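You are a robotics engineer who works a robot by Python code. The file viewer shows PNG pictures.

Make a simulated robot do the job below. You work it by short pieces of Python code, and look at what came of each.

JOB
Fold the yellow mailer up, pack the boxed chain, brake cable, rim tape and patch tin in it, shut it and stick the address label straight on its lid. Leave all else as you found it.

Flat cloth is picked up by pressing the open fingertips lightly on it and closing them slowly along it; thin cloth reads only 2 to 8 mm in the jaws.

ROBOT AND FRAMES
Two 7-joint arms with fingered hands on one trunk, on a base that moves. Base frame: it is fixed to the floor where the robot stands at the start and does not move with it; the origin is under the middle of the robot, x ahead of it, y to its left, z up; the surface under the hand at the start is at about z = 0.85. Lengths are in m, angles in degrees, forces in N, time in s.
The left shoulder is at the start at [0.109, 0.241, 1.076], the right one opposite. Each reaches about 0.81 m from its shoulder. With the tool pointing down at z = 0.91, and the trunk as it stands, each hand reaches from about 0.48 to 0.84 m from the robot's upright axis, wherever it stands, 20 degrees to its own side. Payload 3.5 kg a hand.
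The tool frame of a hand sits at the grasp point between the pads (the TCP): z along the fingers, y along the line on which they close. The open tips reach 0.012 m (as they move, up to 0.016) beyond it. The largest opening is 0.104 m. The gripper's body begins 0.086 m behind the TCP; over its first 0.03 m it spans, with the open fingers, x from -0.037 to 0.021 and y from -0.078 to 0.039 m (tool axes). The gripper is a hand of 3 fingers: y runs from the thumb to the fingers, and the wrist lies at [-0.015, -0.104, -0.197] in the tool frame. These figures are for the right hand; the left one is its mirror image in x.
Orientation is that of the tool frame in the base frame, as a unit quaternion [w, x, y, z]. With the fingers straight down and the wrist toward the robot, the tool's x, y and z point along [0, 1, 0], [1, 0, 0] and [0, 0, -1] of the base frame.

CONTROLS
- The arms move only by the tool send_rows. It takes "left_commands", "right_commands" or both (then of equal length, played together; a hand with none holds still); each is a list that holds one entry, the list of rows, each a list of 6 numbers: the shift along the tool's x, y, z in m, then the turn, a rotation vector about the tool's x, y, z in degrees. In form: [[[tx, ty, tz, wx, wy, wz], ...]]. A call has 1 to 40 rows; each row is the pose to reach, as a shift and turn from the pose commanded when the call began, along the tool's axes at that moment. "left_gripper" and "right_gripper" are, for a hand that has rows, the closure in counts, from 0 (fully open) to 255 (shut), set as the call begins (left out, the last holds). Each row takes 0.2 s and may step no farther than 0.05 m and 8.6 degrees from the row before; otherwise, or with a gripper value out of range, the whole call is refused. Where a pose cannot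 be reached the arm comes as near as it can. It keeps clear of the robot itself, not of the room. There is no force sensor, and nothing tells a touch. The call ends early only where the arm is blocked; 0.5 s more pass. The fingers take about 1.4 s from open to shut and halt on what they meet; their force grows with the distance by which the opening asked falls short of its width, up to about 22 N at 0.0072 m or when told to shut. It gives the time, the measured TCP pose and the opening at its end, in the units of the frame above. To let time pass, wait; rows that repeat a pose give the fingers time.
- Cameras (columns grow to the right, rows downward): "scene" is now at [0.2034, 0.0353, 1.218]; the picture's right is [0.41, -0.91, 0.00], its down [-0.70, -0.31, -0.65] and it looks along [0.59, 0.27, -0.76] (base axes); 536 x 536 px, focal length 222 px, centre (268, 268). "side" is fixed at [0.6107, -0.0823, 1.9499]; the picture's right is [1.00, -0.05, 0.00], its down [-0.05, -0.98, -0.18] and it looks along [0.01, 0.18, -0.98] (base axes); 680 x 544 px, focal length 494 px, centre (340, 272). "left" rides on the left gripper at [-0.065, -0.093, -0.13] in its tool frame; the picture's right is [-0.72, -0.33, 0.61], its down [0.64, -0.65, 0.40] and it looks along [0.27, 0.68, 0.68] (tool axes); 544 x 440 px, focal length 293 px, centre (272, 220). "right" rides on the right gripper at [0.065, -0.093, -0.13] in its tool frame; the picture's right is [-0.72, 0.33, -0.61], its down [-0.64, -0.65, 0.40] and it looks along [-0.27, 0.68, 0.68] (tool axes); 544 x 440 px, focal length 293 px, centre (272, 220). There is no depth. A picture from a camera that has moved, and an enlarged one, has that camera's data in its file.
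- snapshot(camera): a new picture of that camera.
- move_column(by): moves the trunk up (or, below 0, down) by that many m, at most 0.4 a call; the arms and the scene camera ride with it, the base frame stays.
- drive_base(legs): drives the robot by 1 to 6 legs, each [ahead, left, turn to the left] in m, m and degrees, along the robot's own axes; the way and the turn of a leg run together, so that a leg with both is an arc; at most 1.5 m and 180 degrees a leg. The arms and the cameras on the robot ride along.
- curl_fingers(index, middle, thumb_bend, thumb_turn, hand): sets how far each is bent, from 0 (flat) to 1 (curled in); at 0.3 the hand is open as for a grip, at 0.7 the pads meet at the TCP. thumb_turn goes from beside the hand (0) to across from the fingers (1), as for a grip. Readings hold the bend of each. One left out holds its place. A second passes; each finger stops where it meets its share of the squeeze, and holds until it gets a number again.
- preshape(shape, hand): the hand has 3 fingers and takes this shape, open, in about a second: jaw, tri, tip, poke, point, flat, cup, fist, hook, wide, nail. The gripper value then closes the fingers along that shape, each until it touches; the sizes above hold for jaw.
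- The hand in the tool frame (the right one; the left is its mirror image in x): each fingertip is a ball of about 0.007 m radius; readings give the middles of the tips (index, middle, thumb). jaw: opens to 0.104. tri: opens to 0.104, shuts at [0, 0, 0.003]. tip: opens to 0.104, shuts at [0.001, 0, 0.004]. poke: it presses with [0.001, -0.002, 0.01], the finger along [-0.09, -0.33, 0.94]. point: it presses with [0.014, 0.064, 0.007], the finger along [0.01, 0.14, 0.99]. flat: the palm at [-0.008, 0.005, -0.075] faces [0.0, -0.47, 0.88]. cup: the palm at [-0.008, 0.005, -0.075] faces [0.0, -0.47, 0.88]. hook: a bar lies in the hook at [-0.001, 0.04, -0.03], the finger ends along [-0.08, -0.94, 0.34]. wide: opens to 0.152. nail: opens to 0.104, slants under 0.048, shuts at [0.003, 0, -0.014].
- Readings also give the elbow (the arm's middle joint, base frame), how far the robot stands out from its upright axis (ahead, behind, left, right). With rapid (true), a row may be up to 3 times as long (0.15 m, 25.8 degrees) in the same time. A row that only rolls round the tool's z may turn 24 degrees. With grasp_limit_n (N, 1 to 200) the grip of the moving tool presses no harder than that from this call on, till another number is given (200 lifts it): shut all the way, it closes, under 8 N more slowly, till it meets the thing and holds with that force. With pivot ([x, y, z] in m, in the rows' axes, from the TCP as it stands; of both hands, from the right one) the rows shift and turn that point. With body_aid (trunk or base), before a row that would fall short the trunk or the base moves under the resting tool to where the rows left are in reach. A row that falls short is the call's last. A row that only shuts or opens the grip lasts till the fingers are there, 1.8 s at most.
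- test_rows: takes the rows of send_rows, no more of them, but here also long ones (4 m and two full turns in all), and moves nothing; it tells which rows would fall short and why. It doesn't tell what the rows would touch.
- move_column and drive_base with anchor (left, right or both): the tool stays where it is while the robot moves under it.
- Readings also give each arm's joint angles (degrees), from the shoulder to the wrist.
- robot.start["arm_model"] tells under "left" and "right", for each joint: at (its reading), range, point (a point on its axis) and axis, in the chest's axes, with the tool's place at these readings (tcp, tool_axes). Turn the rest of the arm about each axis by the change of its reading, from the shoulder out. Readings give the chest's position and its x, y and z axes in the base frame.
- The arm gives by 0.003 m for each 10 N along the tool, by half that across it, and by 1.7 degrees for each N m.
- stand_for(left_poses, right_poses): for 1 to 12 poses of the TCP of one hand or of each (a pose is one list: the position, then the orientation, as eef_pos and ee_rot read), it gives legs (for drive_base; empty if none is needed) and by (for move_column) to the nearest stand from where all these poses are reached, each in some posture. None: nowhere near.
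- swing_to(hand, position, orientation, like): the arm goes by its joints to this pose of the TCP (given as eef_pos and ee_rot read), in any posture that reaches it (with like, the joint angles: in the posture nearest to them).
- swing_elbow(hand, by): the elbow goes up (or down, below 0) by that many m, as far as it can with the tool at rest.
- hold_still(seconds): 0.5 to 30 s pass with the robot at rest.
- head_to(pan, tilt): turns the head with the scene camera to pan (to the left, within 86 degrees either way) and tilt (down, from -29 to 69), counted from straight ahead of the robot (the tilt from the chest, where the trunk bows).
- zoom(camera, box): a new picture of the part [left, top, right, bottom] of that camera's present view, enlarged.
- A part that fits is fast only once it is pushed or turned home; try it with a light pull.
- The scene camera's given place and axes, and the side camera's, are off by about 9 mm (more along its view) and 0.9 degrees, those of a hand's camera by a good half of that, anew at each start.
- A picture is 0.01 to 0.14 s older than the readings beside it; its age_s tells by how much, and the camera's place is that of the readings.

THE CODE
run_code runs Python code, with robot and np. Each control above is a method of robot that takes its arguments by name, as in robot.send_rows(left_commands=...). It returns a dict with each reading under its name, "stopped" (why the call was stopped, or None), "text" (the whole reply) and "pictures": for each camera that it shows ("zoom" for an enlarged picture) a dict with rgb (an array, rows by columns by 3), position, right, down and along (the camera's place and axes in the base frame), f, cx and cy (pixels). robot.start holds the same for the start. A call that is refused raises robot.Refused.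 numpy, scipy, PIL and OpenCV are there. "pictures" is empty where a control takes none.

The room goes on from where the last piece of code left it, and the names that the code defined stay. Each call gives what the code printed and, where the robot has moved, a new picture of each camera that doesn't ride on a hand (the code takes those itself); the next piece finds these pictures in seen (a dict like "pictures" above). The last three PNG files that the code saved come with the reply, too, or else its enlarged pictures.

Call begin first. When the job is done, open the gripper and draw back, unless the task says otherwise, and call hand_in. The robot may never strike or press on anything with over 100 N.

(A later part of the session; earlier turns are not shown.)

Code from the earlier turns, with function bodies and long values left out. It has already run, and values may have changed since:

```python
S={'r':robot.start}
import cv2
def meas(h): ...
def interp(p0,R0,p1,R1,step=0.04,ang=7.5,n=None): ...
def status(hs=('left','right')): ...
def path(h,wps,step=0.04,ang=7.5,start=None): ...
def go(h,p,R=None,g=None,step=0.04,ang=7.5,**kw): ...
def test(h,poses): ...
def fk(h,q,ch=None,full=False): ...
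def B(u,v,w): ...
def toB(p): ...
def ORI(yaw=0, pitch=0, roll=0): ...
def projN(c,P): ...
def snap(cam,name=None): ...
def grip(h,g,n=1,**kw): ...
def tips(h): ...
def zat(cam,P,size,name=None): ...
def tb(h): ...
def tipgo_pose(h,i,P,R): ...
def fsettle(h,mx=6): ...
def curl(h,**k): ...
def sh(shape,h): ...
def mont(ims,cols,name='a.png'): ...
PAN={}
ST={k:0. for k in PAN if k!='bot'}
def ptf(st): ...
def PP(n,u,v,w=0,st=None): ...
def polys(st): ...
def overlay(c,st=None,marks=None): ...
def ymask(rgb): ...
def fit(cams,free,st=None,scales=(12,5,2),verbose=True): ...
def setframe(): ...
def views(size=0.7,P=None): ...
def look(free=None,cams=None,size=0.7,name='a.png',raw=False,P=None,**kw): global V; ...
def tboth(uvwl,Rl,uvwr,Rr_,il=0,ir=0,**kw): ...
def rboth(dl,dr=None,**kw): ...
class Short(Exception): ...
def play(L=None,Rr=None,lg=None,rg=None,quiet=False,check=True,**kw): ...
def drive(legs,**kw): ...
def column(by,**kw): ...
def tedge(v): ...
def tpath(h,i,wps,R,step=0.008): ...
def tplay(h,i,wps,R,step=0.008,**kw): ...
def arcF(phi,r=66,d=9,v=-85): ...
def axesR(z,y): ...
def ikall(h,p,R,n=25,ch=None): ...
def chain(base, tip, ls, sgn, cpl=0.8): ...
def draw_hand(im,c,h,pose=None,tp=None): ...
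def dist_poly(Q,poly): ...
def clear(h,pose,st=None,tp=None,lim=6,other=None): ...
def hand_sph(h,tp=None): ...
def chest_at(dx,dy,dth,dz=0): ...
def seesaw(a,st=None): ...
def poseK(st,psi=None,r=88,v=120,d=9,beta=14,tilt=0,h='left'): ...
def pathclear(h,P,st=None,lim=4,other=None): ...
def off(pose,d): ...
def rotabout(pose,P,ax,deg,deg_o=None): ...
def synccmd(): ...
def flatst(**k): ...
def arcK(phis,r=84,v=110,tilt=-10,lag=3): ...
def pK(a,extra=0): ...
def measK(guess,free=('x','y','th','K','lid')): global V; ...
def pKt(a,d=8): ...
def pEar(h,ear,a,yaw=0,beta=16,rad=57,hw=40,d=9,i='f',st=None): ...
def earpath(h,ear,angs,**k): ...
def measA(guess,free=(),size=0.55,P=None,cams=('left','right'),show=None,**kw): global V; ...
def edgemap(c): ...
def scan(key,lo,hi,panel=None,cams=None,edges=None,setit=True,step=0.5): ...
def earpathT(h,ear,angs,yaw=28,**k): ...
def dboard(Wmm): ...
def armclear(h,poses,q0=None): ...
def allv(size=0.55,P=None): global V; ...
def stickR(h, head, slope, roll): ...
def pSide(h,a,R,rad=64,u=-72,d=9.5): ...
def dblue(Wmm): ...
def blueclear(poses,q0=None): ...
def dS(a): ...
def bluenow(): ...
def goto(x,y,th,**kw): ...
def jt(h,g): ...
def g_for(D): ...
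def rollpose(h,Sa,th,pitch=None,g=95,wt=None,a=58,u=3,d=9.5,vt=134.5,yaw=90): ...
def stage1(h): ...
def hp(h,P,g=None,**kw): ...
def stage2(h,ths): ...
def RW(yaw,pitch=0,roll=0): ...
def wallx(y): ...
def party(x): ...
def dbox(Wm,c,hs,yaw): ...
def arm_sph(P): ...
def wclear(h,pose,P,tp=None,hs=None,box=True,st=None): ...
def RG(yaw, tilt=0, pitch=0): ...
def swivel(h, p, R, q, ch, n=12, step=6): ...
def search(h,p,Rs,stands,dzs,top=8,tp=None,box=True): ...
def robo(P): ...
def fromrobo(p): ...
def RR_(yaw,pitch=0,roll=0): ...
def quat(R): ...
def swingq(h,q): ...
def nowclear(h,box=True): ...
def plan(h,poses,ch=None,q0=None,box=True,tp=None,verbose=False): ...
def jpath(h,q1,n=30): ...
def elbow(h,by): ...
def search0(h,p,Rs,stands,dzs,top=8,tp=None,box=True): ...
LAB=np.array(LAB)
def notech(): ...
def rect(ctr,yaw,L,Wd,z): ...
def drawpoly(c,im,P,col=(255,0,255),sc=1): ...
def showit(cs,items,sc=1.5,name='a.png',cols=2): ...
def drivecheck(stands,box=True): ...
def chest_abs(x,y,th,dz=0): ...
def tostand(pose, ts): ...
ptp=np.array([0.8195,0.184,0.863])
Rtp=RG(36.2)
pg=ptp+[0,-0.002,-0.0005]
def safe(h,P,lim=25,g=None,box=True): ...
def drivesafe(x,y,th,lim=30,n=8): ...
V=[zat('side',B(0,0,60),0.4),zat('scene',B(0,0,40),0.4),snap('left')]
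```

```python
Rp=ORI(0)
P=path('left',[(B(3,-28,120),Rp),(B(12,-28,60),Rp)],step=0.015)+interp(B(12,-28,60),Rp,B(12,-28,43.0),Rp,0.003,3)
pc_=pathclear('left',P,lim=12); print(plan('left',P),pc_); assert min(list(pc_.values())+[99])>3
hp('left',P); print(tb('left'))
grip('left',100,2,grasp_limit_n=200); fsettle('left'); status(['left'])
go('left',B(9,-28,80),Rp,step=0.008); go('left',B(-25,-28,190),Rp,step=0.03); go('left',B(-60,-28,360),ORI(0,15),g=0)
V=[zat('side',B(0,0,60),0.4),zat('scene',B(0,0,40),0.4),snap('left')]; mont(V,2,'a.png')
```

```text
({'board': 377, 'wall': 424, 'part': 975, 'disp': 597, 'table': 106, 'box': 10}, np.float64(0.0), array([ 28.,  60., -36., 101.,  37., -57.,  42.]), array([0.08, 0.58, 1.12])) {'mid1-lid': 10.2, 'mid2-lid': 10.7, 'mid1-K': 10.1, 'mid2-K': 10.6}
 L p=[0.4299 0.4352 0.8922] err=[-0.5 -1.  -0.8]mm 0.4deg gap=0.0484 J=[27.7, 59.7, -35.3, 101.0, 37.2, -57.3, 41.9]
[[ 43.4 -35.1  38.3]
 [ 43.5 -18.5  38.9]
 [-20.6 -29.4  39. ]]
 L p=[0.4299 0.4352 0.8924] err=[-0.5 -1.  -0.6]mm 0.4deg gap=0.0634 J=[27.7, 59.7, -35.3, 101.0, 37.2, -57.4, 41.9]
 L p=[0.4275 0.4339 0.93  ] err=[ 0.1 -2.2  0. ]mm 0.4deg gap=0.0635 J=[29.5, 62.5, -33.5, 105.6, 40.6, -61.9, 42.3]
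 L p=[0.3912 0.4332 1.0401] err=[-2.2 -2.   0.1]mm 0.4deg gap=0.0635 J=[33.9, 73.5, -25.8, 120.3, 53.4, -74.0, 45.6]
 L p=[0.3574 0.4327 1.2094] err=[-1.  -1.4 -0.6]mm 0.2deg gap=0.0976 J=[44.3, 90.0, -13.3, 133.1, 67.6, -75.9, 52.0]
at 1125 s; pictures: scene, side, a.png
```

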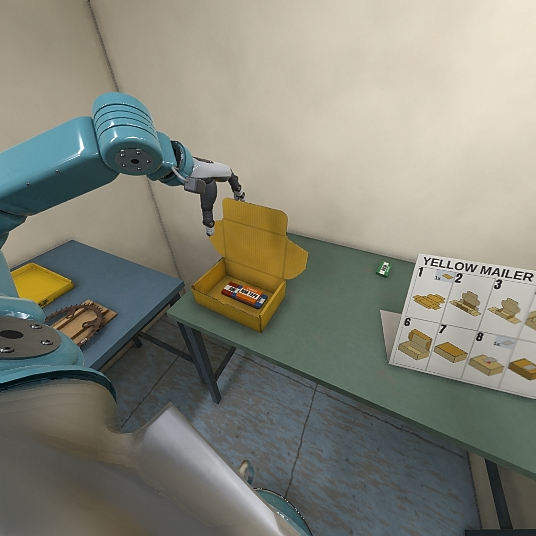

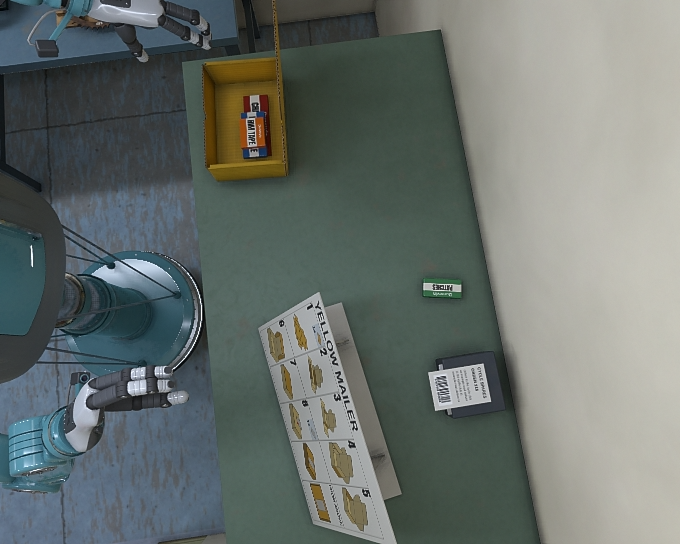

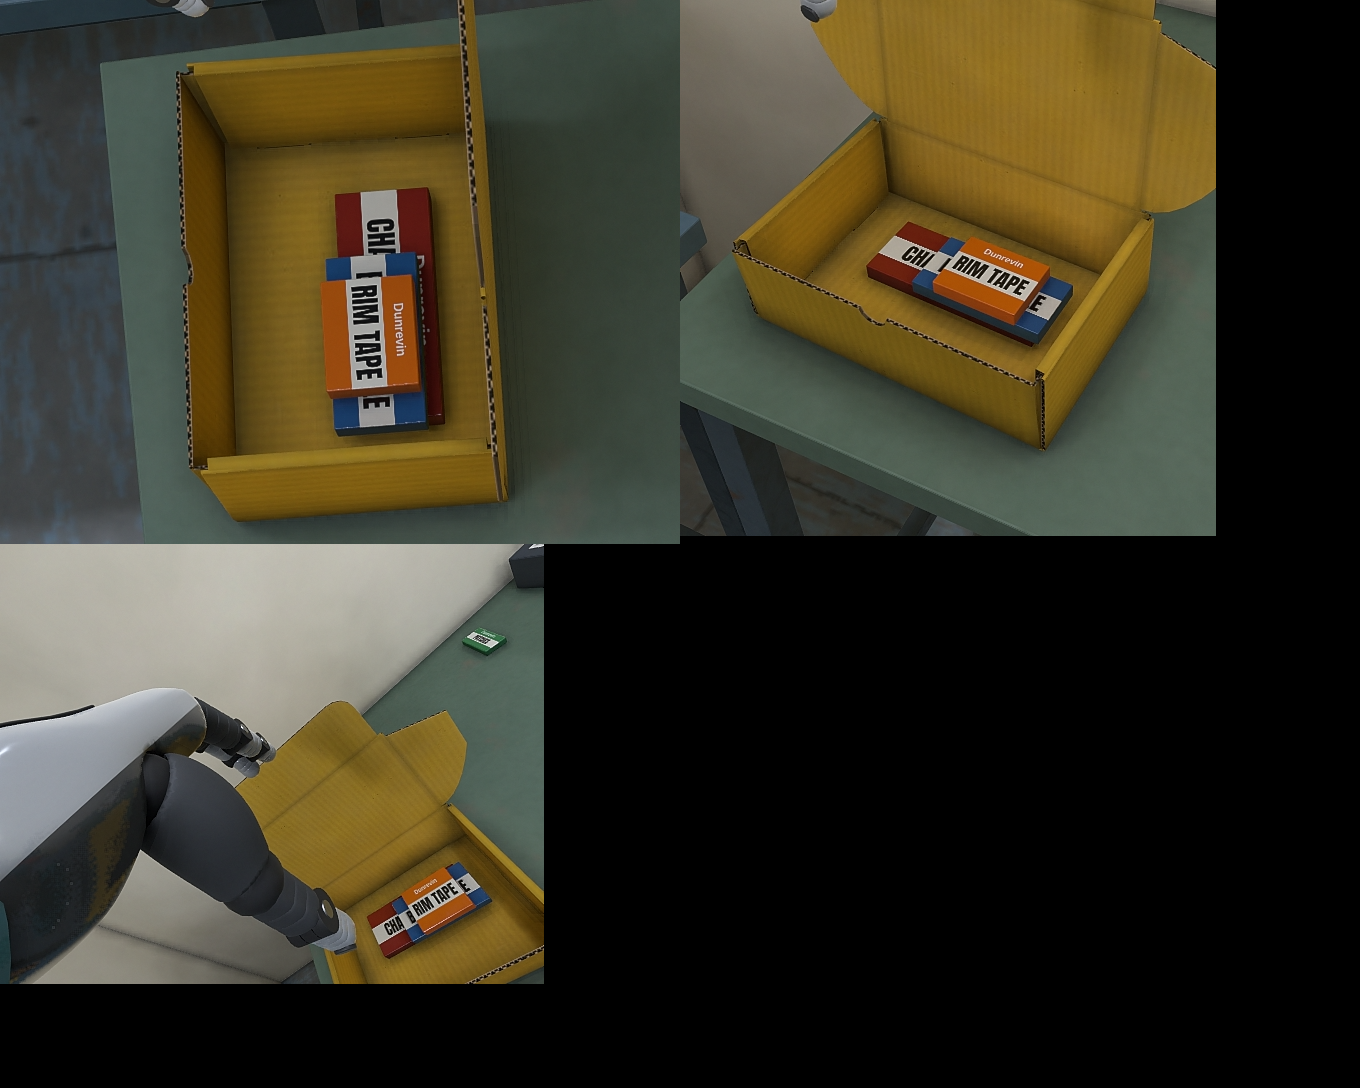

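```python
safe('left',path('left',[(fromrobo([0.53,0.36,1.24]),RR_(15,15))],step=0.035,ang=6))
drivesafe(-0.12,-0.06,-20); drivesafe(0.11,-0.145,-20)
Rtn=RG(-5.2); ptn=np.array([0.8365,0.0595,0.863])
Pd=path('left',[(ptn+[-0.02,0.02,0.22],RG(-5,0,4)),(ptn+[0,0,0.07],Rtn),(ptn,Rtn)],step=0.04,ang=6)
print(plan('left',Pd,verbose=True),test('left',Pd))
```

```text
({'board': 405, 'wall': 397, 'part': 970, 'disp': 640, 'table': 312, 'box': 81}, np.float64(0.1), array([  71.,   54.,  -28.,  112.,   45., -101.,   43.]), array([0.17, 0.55, 1.21]))
 L p=[0.456  0.4074 1.2394] err=[-0.7 -1.6 -0.6]mm 0.1deg gap=0.0975 J=[71.3, 55.1, -29.8, 112.4, 45.3, -100.5, 43.5]
drive clearance 80 ('left', 'box', array([-0.11,  0.11, -5.9 ]))
base [-0.1226, -0.0605, -20.1] None stands [0.598, 0.24, 0.558, 0.386]
drive clearance 90 ('left', 'box', array([  0.11,  -0.14, -20.07]))
base [0.1117, -0.1465, -20.1] None stands [0.598, 0.24, 0.558, 0.386]
[0.749 0.025 1.209] {'board': 129, 'wall': 135, 'part': 587, 'disp': 278, 'table': 294, 'box': 83} [ 67.  57. -30. 109.  46. -95.  42.] [0.48 0.23 1.21] 0.0
[0.766 0.039 1.177] {'board': 130, 'wall': 116, 'part': 598, 'disp': 252, 'table': 286, 'box': 77} [ 63.  58. -30. 105.  46. -90.  39.] [0.47 0.24 1.2 ] 0.0
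[0.783 0.052 1.146] {'board': 138, 'wall': 97, 'part': 609, 'disp': 228, 'table': 278, 'box': 74} [ 60.  58. -30. 100.  46. -85.  36.] [0.47 0.24 1.19] 0.0
[0.8   0.066 1.114] {'board': 136, 'wall': 79, 'part': 619, 'disp': 207, 'table': 271, 'box': 74} [ 58.  58. -31.  94.  46. -81.  33.] [0.47 0.24 1.18] 0.1
[0.816 0.08  1.083] {'board': 128, 'wall': 60, 'part': 630, 'disp': 191, 'table': 264, 'box': 74} [ 57.  56. -32.  86.  47. -77.  29.] [0.47 0.23 1.18] 0.1
[0.822 0.074 1.046] {'board': 108, 'wall': 55, 'part': 624, 'disp': 162, 'table': 251, 'box': 66} [ 55.  54. -33.  83.  45. -73.  29.] [0.47 0.23 1.16] 0.0
[0.826 0.07  1.008] {'board': 90, 'wall': 50, 'part': 618, 'disp': 139, 'table': 222, 'box': 60} [ 53.  52. -34.  80.  44. -69.  28.] [0.47 0.22 1.15] 0.0
[0.832 0.064 0.97 ] {'board': 73, 'wall': 46, 'part': 612, 'disp': 123, 'table': 184, 'box': 58} [ 51.  49. -36.  75.  42. -65.  27.] [0.47 0.21 1.14] 0.1
[0.836 0.06  0.933] {'board': 60, 'wall': 41, 'part': 606, 'disp': 115, 'table': 146, 'box': 61} [ 51.  45. -37.  68.  41. -60.  26.] [0.48 0.19 1.13] 0.1
[0.836 0.06  0.898] {'board': 55, 'wall': 41, 'part': 606, 'disp': 113, 'table': 111, 'box': 63} [ 49.  43. -38.  64.  40. -55.  25.] [0.47 0.18 1.11] 0.1
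[0.836 0.06  0.863] {'board': 55, 'wall': 41, 'part': 606, 'disp': 99, 'table': 76, 'box': 69} [ 48.  41. -38.  58.  39. -50.  24.] [0.47 0.17 1.1 ] 0.1
({'board': 55, 'wall': 41, 'part': 587, 'disp': 99, 'table': 76, 'box': 58}, np.float64(0.1), array([ 48.,  41., -38.,  58.,  39., -50.,  24.]), array([0.47, 0.17, 1.1 ])) every row is in reach
left fingertips at the last pose, as now bent (base frame): [[0.896, 0.048, 0.86], [0.898, 0.065, 0.859], [0.78, 0.064, 0.862]]
at 1134 s; pictures: scene, side
```

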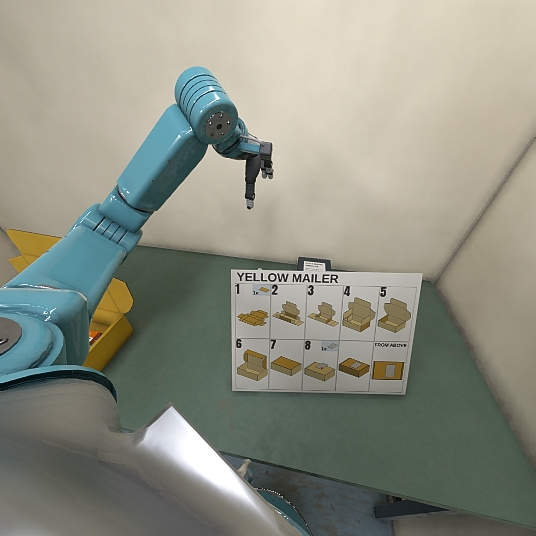

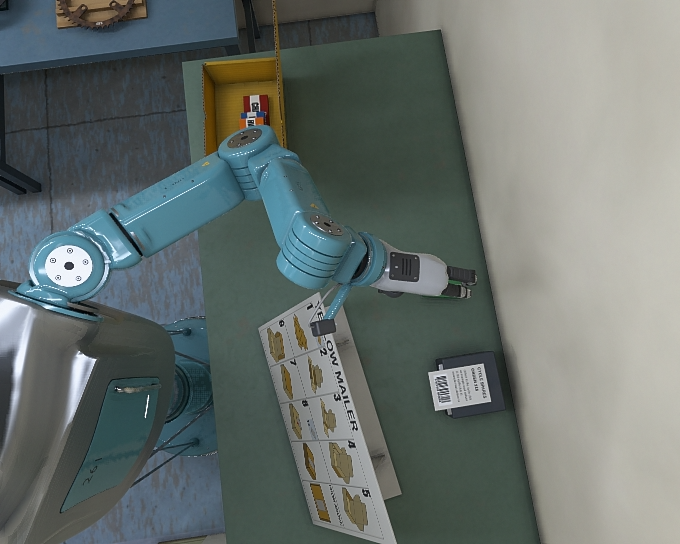

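```python
hp('left',Pd[:5]); cl1=snap('left'); zl1=zat('left',LAB.mean(0),0.2)
hp('left',Pd[5:9]); print(nowclear('left'))
c=snap('left'); showit([c,zl1],[(ptn,-5.2,0.0855,0.041,0.866),(LAB.mean(0),6.2,0.1146,0.0767,0.9213)])
```

```text
L p=[0.8186 0.0786 1.0822] err=[ 2.1 -0.9 -0.8]mm 0.2deg gap=0.0975 J=[57.0, 55.3, -30.9, 85.7, 46.5, -76.7, 27.8]
 L p=[0.8366 0.0584 0.9332] err=[ 0.1 -1.1  0.2]mm 0.3deg gap=0.0975 J=[51.0, 45.3, -37.1, 67.8, 41.0, -60.2, 25.6]
({'board': 60, 'wall': 41, 'part': 606, 'disp': 114, 'table': 146, 'box': 62}, array([0.476, 0.19 , 1.127]))
at 1138 s; pictures: scene, side, a.png
```

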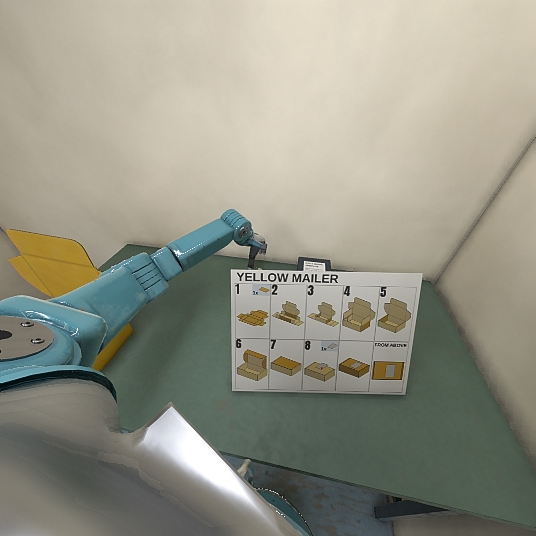

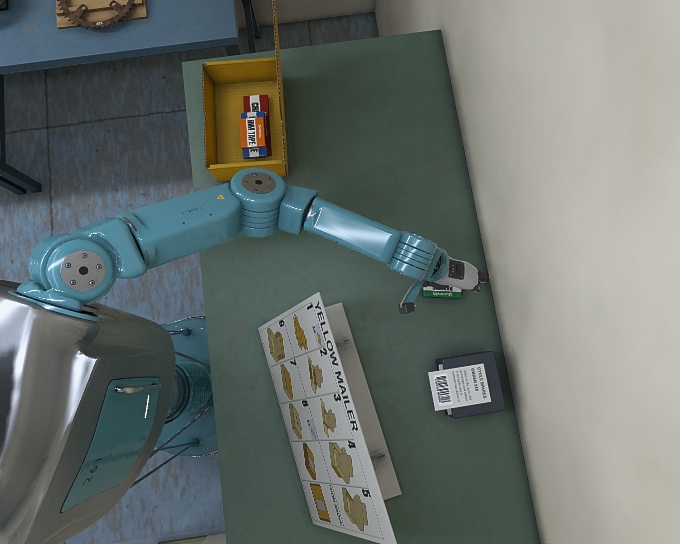

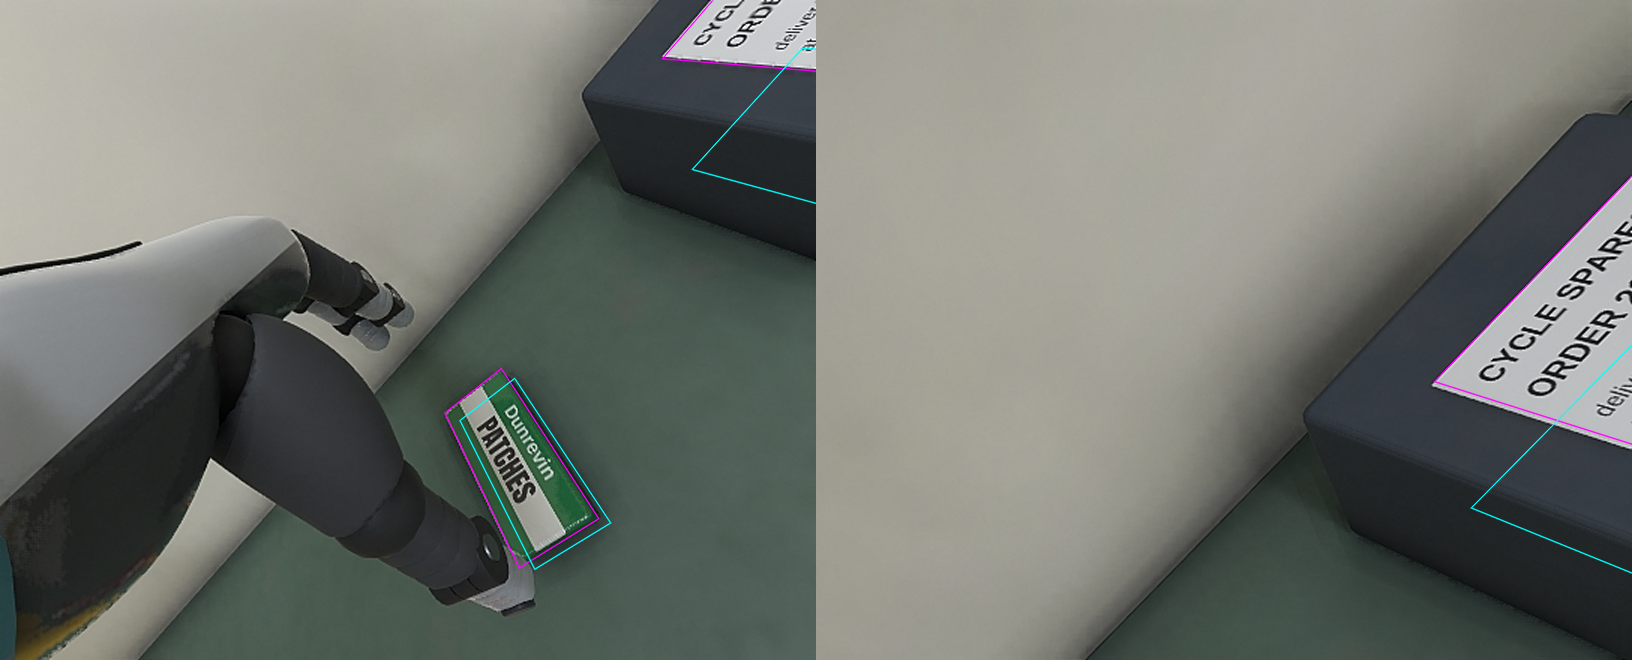

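```python
pg=ptn+[-0.0005,-0.001,0]
go('left',pg+[0,0,0.03],Rtn,step=0.015); print(tips('left')); go('left',pg,Rtn,step=0.005); print(tips('left'),nowclear('left'))
grip('left',40,2); fsettle('left'); status(['left'])
grip('left',110,2,grasp_limit_n=12); fsettle('left'); status(['left']); print(tips('left'))
go('left',pg+[0,0,0.03],Rtn,step=0.005); print(tips('left'))
mont([snap('left'),zat('side',pg,0.25)],2,'a.png')
```

```text
L p=[0.8372 0.0586 0.8927] err=[ 1.2  0.1 -0.3]mm 0.1deg gap=0.0975 J=[48.6, 42.7, -37.5, 62.9, 39.4, -54.5, 24.9]
[[0.8954 0.0473 0.8895]
 [0.8969 0.0643 0.8884]
 [0.7784 0.0637 0.8916]]
 L p=[0.8381 0.0574 0.8626] err=[ 2.1 -1.1 -0.4]mm 0.1deg gap=0.0975 J=[47.8, 40.1, -37.9, 57.3, 38.7, -49.7, 23.4]
[[0.8963 0.0461 0.8594]
 [0.8978 0.0631 0.8583]
 [0.7793 0.0625 0.8615]] ({'board': 54, 'wall': 39, 'part': 604, 'disp': 97, 'table': 76, 'box': 70}, array([0.473, 0.169, 1.104]))
 L p=[0.838  0.0574 0.8627] err=[ 2.  -1.1 -0.3]mm 0.2deg gap=0.088 J=[47.7, 40.1, -37.9, 57.4, 38.7, -49.8, 23.4]
 L p=[0.838  0.0574 0.8626] err=[ 2.  -1.1 -0.4]mm 0.2deg gap=0.0811 J=[47.7, 40.1, -37.9, 57.4, 38.7, -49.7, 23.4]
[[0.8856 0.0472 0.8585]
 [0.8879 0.0645 0.8584]
 [0.7909 0.0618 0.86  ]]
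 L p=[0.8378 0.0582 0.8933] err=[ 1.8 -0.3  0.3]mm 0.1deg gap=0.0822 J=[48.4, 42.5, -36.9, 62.9, 39.2, -54.6, 24.7]
[[0.8854 0.048  0.8891]
 [0.8877 0.0653 0.8891]
 [0.791  0.0628 0.8901]]
at 1149 s; pictures: scene, side, a.png
```

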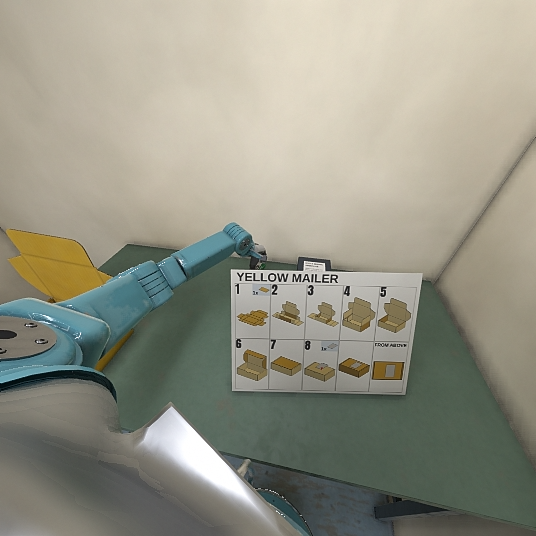

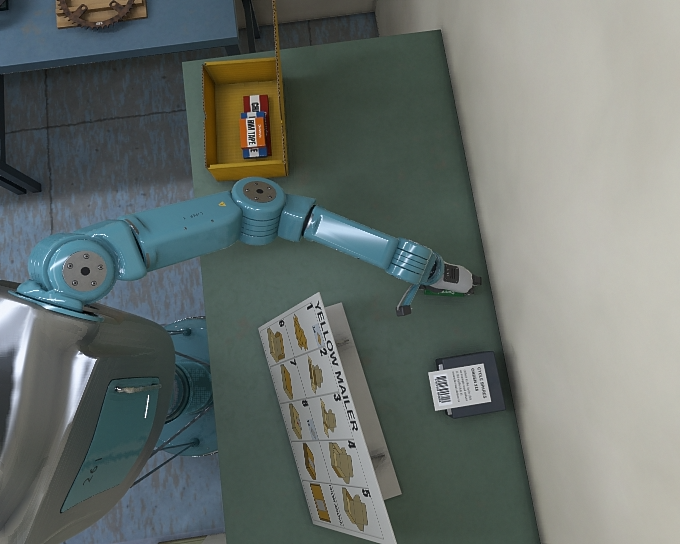

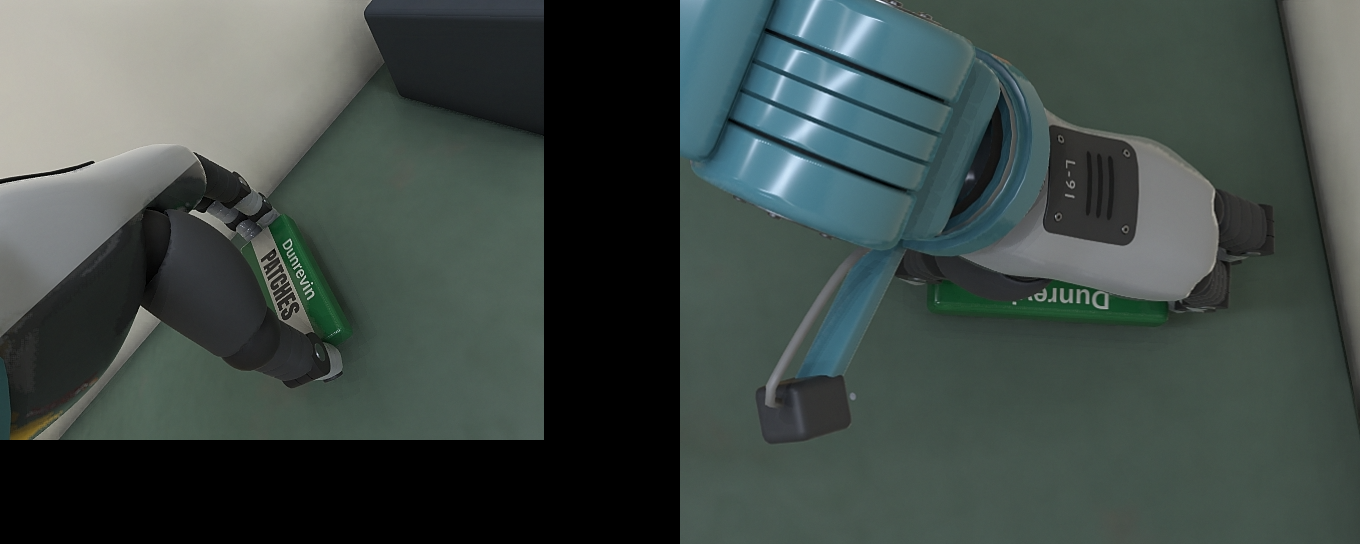

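```python
safe('left',path('left',[(pg+[0,0,0.12],Rtn),(np.array([0.77,0.10,1.08]),RG(-10)),(np.array([0.68,0.15,1.08]),RG(-15))],step=0.025,ang=5))
drivesafe(-0.17,-0.025,-20); drivesafe(*S['r']['robot x, y, heading'][:2],-6); drivesafe(-0.11,0.16,-6)
safe('left',path('left',[(B(-15,52,170),ORI(0))],step=0.025,ang=5),lim=20)
V=[zat('side',B(0,0,60),0.4),zat('scene',B(0,0,40),0.4),snap('left')]
showit([dict(v,rgb=overlay(v)) for v in V],[(B(14,-26,0),ST['th']+90,0.109,0.0545,0.8805)],sc=1)
```

```text
({'board': 56, 'wall': 45, 'part': 605, 'disp': 113, 'table': 129, 'box': 61}, np.float64(0.1), array([ 24., 102., -26., 113.,  79., -47.,  32.]), array([0.35, 0.34, 1.32]))
 L p=[0.6812 0.1481 1.0791] err=[ 1.2 -1.9 -0.9]mm 0.5deg gap=0.0812 J=[26.2, 100.9, -27.5, 113.2, 78.4, -47.3, 32.0]
drive clearance 36 ('left', 'box', array([ -0.13,  -0.04, -20.1 ]))
base [-0.1727, -0.0264, -19.9] None stands [0.544, 0.24, 0.604, 0.386]
drive clearance 61 ('left', 'box', array([ -0.17,  -0.03, -19.9 ]))
base [-0.1722, -0.0245, -6.3] None stands [0.545, 0.24, 0.604, 0.386]
drive clearance 69 ('left', 'box', array([-0.11,  0.16, -6.3 ]))
base [-0.1096, 0.1553, -6.4] None stands [0.545, 0.24, 0.603, 0.387]
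({'board': 478, 'wall': 440, 'part': 999, 'disp': 684, 'table': 233, 'box': 40}, np.float64(0.1), array([ 28.,  74., -23., 114.,  54., -68.,  41.]), array([0.06, 0.67, 1.19]))
 L p=[0.4027 0.5165 1.0195] err=[ 1.6  1.1 -0.5]mm 0.4deg gap=0.0806 J=[29.1, 74.2, -24.4, 114.3, 53.4, -67.5, 41.0]
at 1160 s; pictures: scene, side, a.png
```

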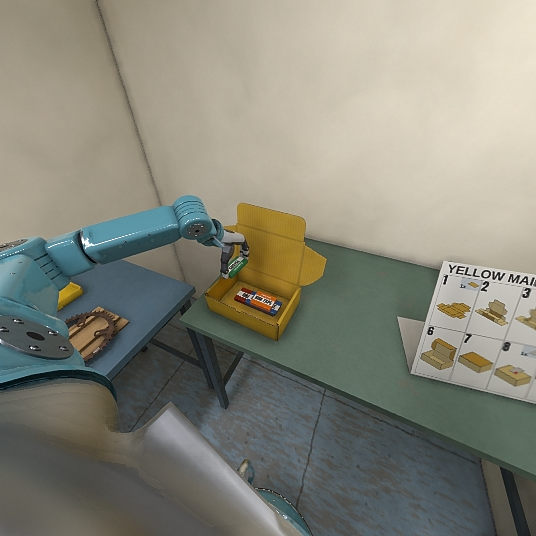

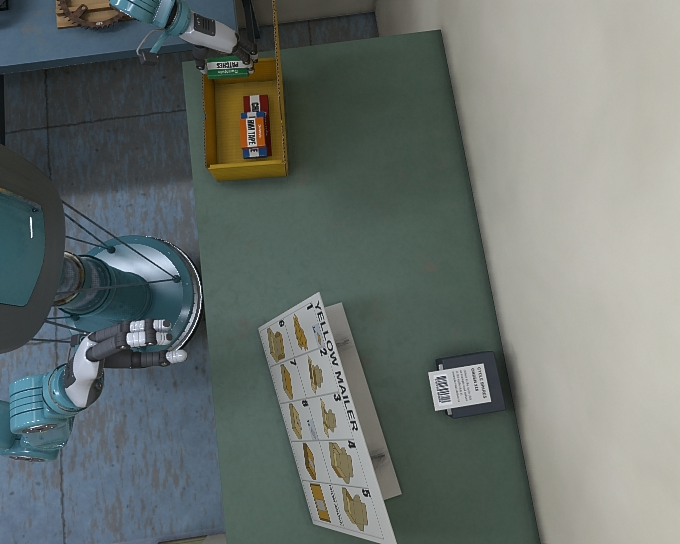

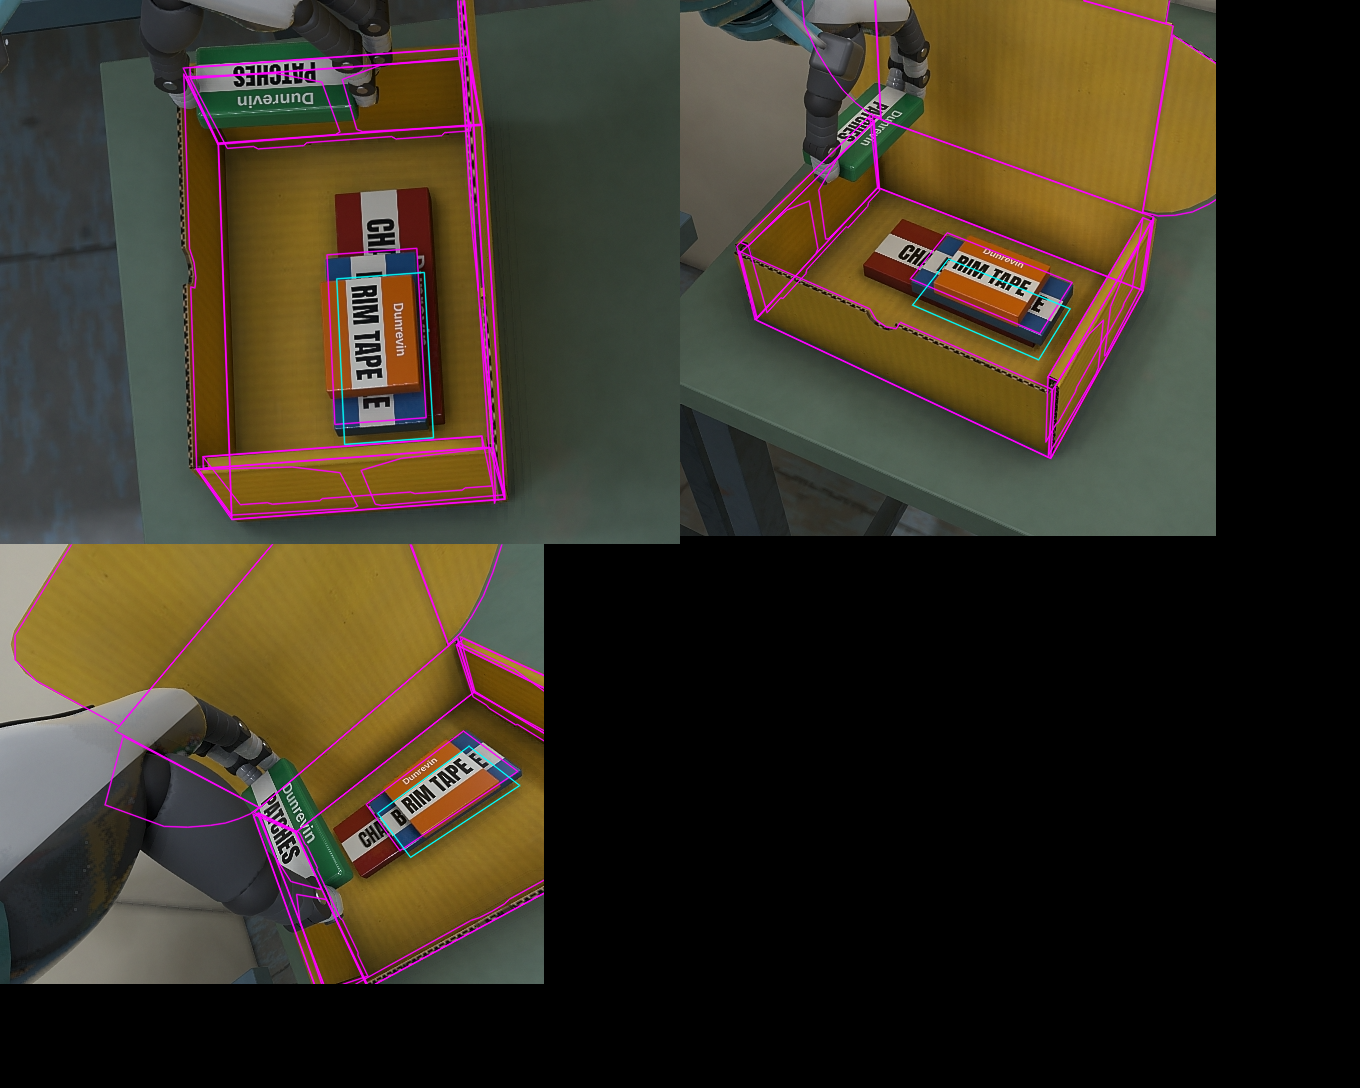

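```python
Rp=ORI(0)
P=path('left',[(B(0,53,110),Rp),(B(5,53,52),Rp)],step=0.015)+interp(B(5,53,52),Rp,B(5,53,29.0),Rp,0.003,3)
pc_=pathclear('left',P,lim=12); print(plan('left',P),pc_); assert min(list(pc_.values())+[99])>3
hp('left',P); print(tb('left'))
grip('left',25,2,grasp_limit_n=200); fsettle('left'); status(['left']); print(tb('left'))
go('left',B(4,53,65),Rp,step=0.008); go('left',B(-5,53,130),Rp,step=0.03); go('left',B(-60,70,230),ORI(-10))
V=[zat('side',B(0,0,60),0.4),zat('scene',B(0,0,40),0.4),snap('left')]; mont(V,2,'a.png')
```

```text
({'board': 453, 'wall': 420, 'part': 999, 'disp': 669, 'table': 92, 'box': 11}, np.float64(0.0), array([ 22.,  61., -32.,  98.,  38., -52.,  39.]), array([0.06, 0.64, 1.12])) {'mid1-lid': 11.1, 'mid1-K': 10.8, 'mid2-lid': 11.6, 'mid2-K': 11.3}
 L p=[0.4247 0.5186 0.8791] err=[3.7 1.6 0.1]mm 0.2deg gap=0.0819 J=[22.2, 60.7, -31.2, 97.9, 38.3, -52.7, 38.6]
[[ 55.7  49.5  25.4]
 [ 57.   65.   25.2]
 [-38.4  54.4  26.3]]
 L p=[0.4228 0.52   0.8782] err=[ 1.8  3.  -0.8]mm 0.2deg gap=0.0964 J=[22.1, 60.6, -31.2, 97.8, 38.2, -52.6, 38.6]
[[ 60.9  50.4  24.6]
 [ 60.2  67.1  23.8]
 [-48.3  55.9  25.1]]
 L p=[0.4217 0.5188 0.9152] err=[1.7 1.8 0.2]mm 0.2deg gap=0.0964 J=[23.6, 63.8, -29.4, 102.5, 41.5, -57.0, 39.1]
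 L p=[0.412  0.5181 0.9787] err=[ 1.   1.4 -1.3]mm 0.2deg gap=0.0964 J=[26.0, 70.0, -25.6, 110.1, 48.3, -63.8, 40.3]
 L p=[0.357  0.5334 1.0788] err=[ 1.4  1.3 -1.2]mm 0.6deg gap=0.0964 J=[23.0, 101.5, -23.4, 120.6, 77.5, -47.1, 32.7]
at 1169 s; pictures: scene, side, a.png
```

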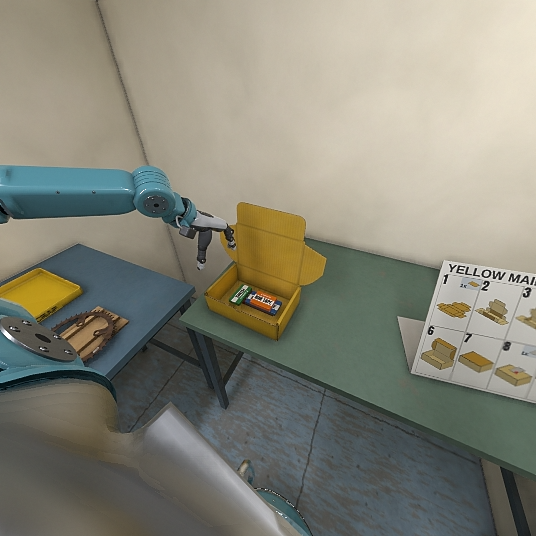

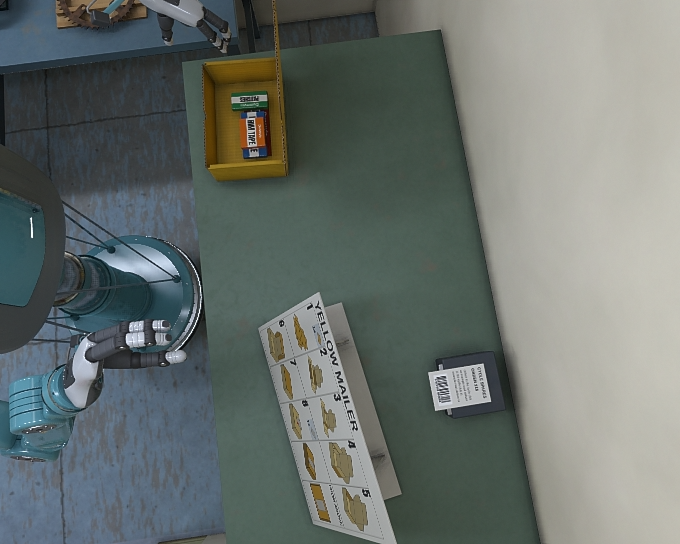

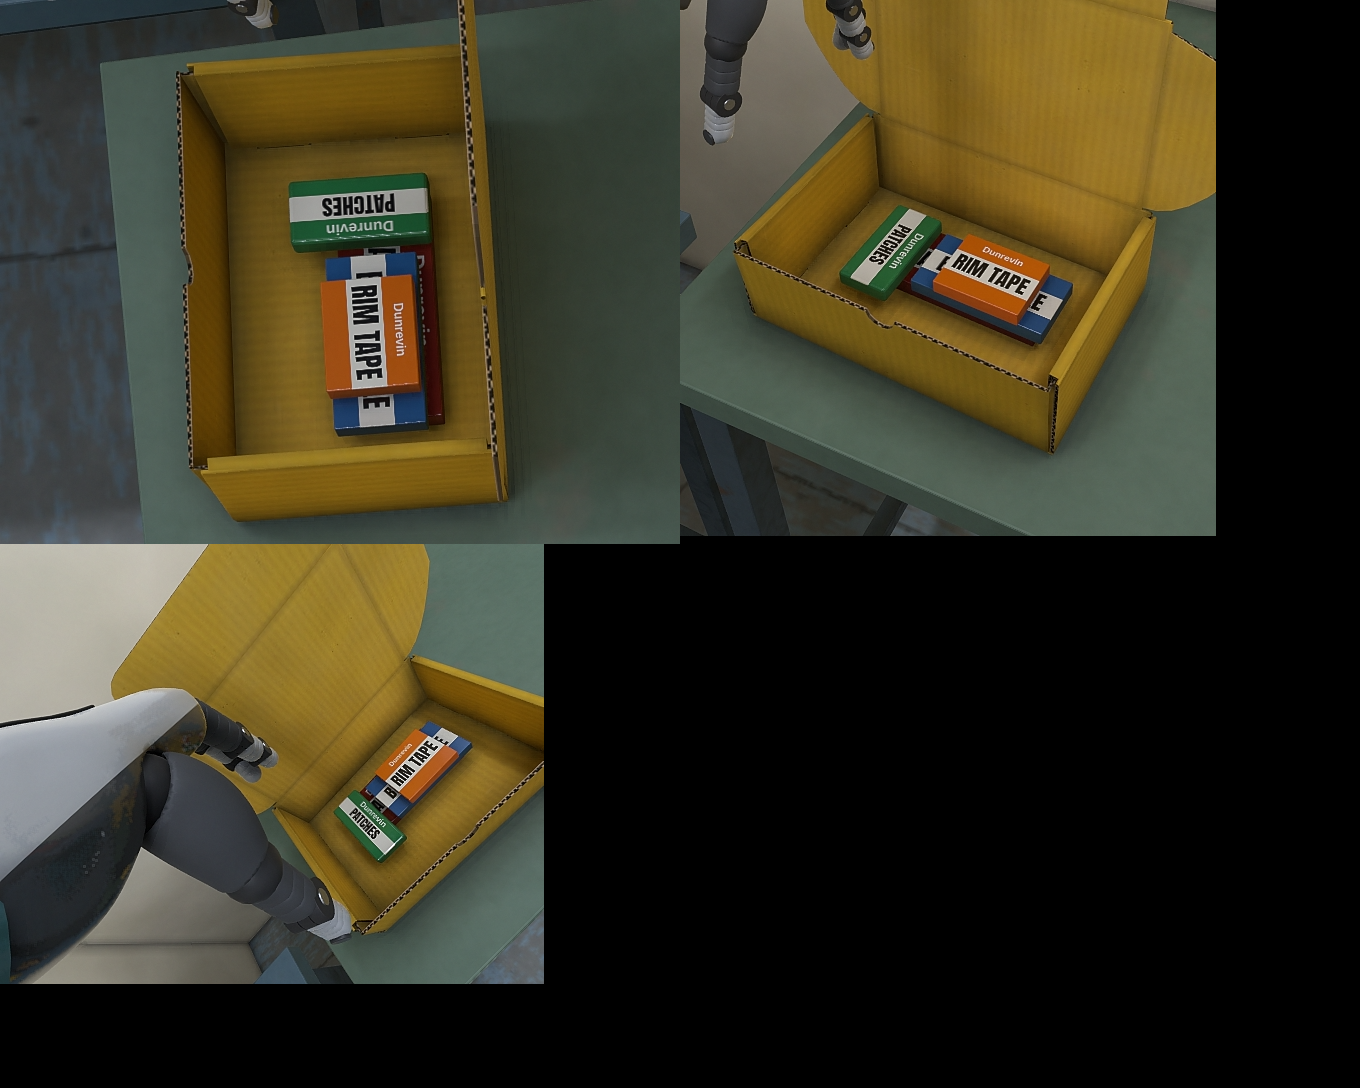

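```python
print(PAN['dL']['poly'].round(0)[:,:2].tolist()); print(PAN['tuck']['poly'].round(0)[:,:2].tolist()); print({k:v for k,v in PAN['dL'].items() if k!='poly'},{k:v for k,v in PAN['lid'].items() if k!='poly'})
go('left',B(-110,70,250),ORI(-10))
sh('wide','left'); fsettle('left'); print(S['r']['left_fingertips'],S['r']['left_bend'])
TPW=np.array(S['r']['left_fingertips'])
c=zat('scene',meas('left')[0]+[0,0,0.05],0.35); im=c['rgb'].copy()
def drawhand(c,im,h,pose=None,tp=None):
    n,Ps,r=hand_sph(h,tp); p,R=pose or meas(h)
    for q,rr in zip(Ps@R.T+p,r):
        uv,w=projN(c,q); cv2.circle(im,(int(uv[0]),int(uv[1])),int(rr*c['f']/w),(255,0,255),1,cv2.LINE_AA)
drawhand(c,im,'left'); mont([c,im],2,'a.png')
```

```text
[[163.0, 115.0], [164.0, 127.0], [170.0, 139.0], [179.0, 151.0], [191.0, 161.0], [210.0, 174.0], [231.0, 184.0], [289.0, 184.0], [314.0, 116.0]]
[[320.0, -110.0], [374.0, -110.0], [386.0, -104.0], [392.0, -91.0], [392.0, 91.0], [386.0, 104.0], [374.0, 110.0], [320.0, 110.0]]
{'parent': 'lid', 'h0': array([  0., 115.,   0.]), 'ax': array([1., 0., 0.])} {'parent': 'K', 'h0': array([162.,   0.,   0.]), 'ax': array([ 0., -1.,  0.])}
 L p=[0.3071 0.5326 1.0999] err=[ 1.5  1.9 -0.1]mm 0.3deg gap=0.0964 J=[31.9, 116.7, -36.0, 130.3, 83.5, -37.0, 34.6]
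[[-0.006, 0.0841, -0.0154], [0.0107, 0.0841, -0.0126], [0.0006, -0.0841, -0.015]] [0.14, 0.16, 0.0, 1.0]
at 1172 s; pictures: scene, side, a.png
```

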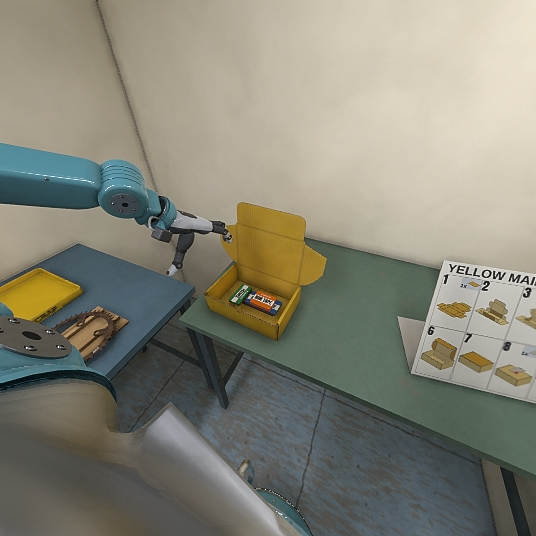

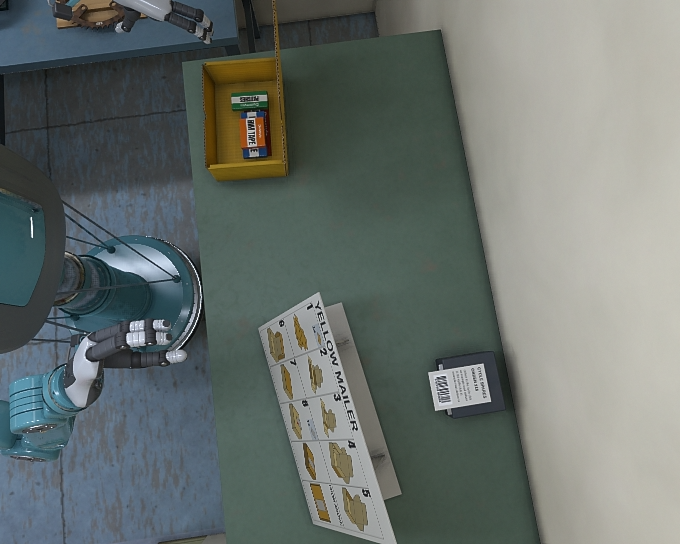

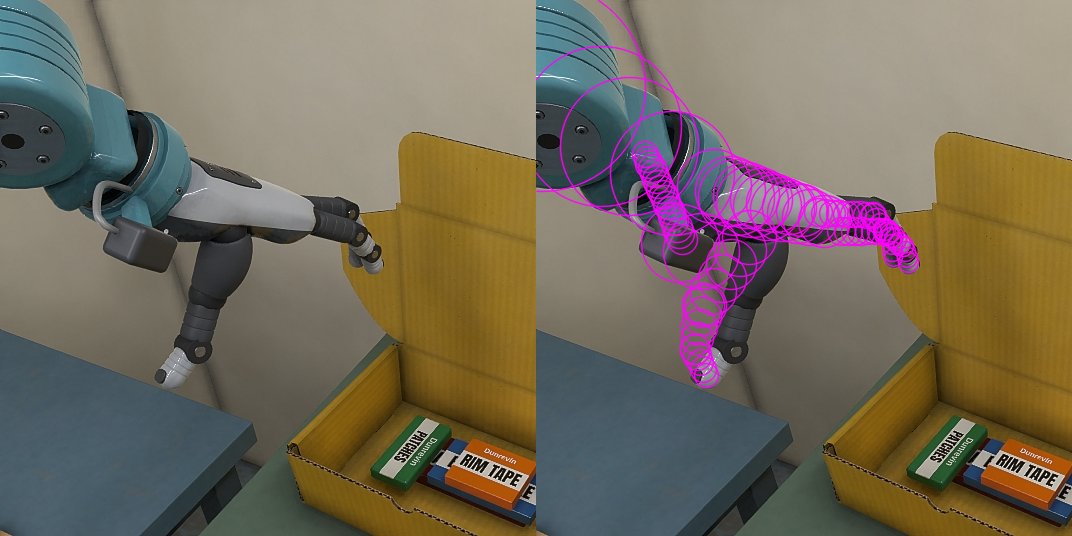

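```python
def tpw(h): 
    return TPW*np.array([1 if h=='left' else -1,1,1])
def brace(h,v=-25,yaw=0,ut=10,wt=51,gap=8.5):
    T=tpw(h); best=None
    for pt in np.arange(45,85,0.25):
        R=ORI(yaw,pt); pose=tipgo_pose(h,T[2],B(ut,v,wt),R); Rl,tl=ptf(ST)['lid']
        loc=((T[:2]@R.T+pose[0])*1000-tl)@Rl; d=loc[:,2].min()
        if best is None or abs(d-gap)<best[0]: best=(abs(d-gap),pose,pt,loc.round(0))
    return best[1],best[2],best[3]
def flappose(h,th,r=50,s=112,yaw=20,pitch=0,roll=22,g=70,d=8.5):
    n='dL' if h=='left' else 'dR'; sg=1 if h=='left' else -1; s2=dict(ST); s2[n]=th
    R=ORI(-sg*yaw,pitch,-sg*roll); T=jt(h,g); Rf,tf=ptf(s2)[n]; nrm=Rf[:,2]
    # the finger that leads toward the flap touches it; the index keeps the radius
    Pi=PP(n,162+s,sg*(115+r),-d,s2); pose=tipgo_pose(h,T[0],Pi,R)
    lead=max(0,(R@(T[1]-T[0]))@nrm); pose=(pose[0]-nrm*lead,R)
    return pose,s2
for h,yw in (('left',-10),('right',15)):
    pose,pt,loc=brace(h,yaw=yw); print(h,pt,loc,toB(pose[0]).round(0),clear(h,pose,tp=tpw(h),lim=25))
for h in ('right','left'):
    o='left' if h=='right' else 'right'; bp=brace(o,yaw=-10 if o=='left' else 15)[0]
    for th in (-15,0,30,60,90,105,120):
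        pose,s2=flappose(h,th); print(h,th,toB(pose[0]).round(0),clear(h,pose,s2,jt(h,70),lim=8,other=(bp[0],bp[1],tpw(o))), {k:v for k,v in clear(o,bp,s2,tpw(o),lim=15).items() if k[-2]=='d'})
```

```text
left 64.5 [[283. -45.  14.]
 [282. -29.   8.]] [ 59. -34. 120.] {'flange-F': 12.5, 'wrist-F': 16.9, 'cam-F': 12.4, 'idx2-lid': 22.8, 'idx3-lid': 6.4, 'mid2-lid': 15.7, 'mid3-lid': 1.0}
right 64.25 [[283.  -0.  15.]
 [282. -16.   8.]] [ 58. -11. 120.] {'flange-F': 10.8, 'wrist-F': 14.2, 'cam-F': 15.8, 'idx2-lid': 23.8, 'idx3-lid': 7.7, 'mid2-lid': 15.2, 'mid3-lid': 0.9}
right -15 [  74. -183.  193.] {'idx2-dR': 4.7, 'idx3-dR': -0.8, 'mid3-dR': 1.0} {}
right 0 [  61. -187.  194.] {'idx2-dR': 6.0, 'idx3-dR': -0.8, 'mid3-dR': 5.0} {}
right 30 [  35. -184.  196.] {'idx2-dR': 6.2, 'idx3-dR': -0.8} {}
right 60 [  14. -169.  197.] {'idx2-dR': 4.2, 'idx3-dR': -0.8} {}
right 90 [   3. -145.  198.] {'idx2-dR': 0.8, 'idx3-dR': -0.8} {}
right 105 [   3. -132.  198.] {'idx2-dR': -1.2, 'idx3-dR': -1.2} {}
right 120 [   6. -119.  198.] {'idx1-dR': 6.0, 'idx2-dR': -3.2, 'idx3-dR': -3.2, 'mid2-dR': 4.4, 'mid3-dR': 4.4} {}
left -15 [ 74. 184. 192.] {'idx2-dL': 4.7, 'idx3-dL': -0.8, 'mid3-dL': 1.0} {}
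left 0 [ 61. 188. 193.] {'idx2-dL': 6.0, 'idx3-dL': -0.8, 'mid3-dL': 5.0} {}
left 30 [ 35. 185. 195.] {'idx2-dL': 6.1, 'idx3-dL': -0.8} {}
left 60 [ 14. 170. 197.] {'idx2-dL': 4.1, 'idx3-dL': -0.8} {}
left 90 [  3. 146. 197.] {'idx2-dL': 0.7, 'idx3-dL': -0.8} {}
left 105 [  3. 133. 197.] {'idx2-dL': -1.3, 'idx3-dL': -1.3} {}
left 120 [  6. 120. 197.] {'idx1-dL': 6.0, 'idx2-dL': -3.3, 'idx3-dL': -3.3, 'mid2-dL': 4.4, 'mid3-dL': 4.4} {}
at 1172 s; pictures: none, as the robot has not moved
```

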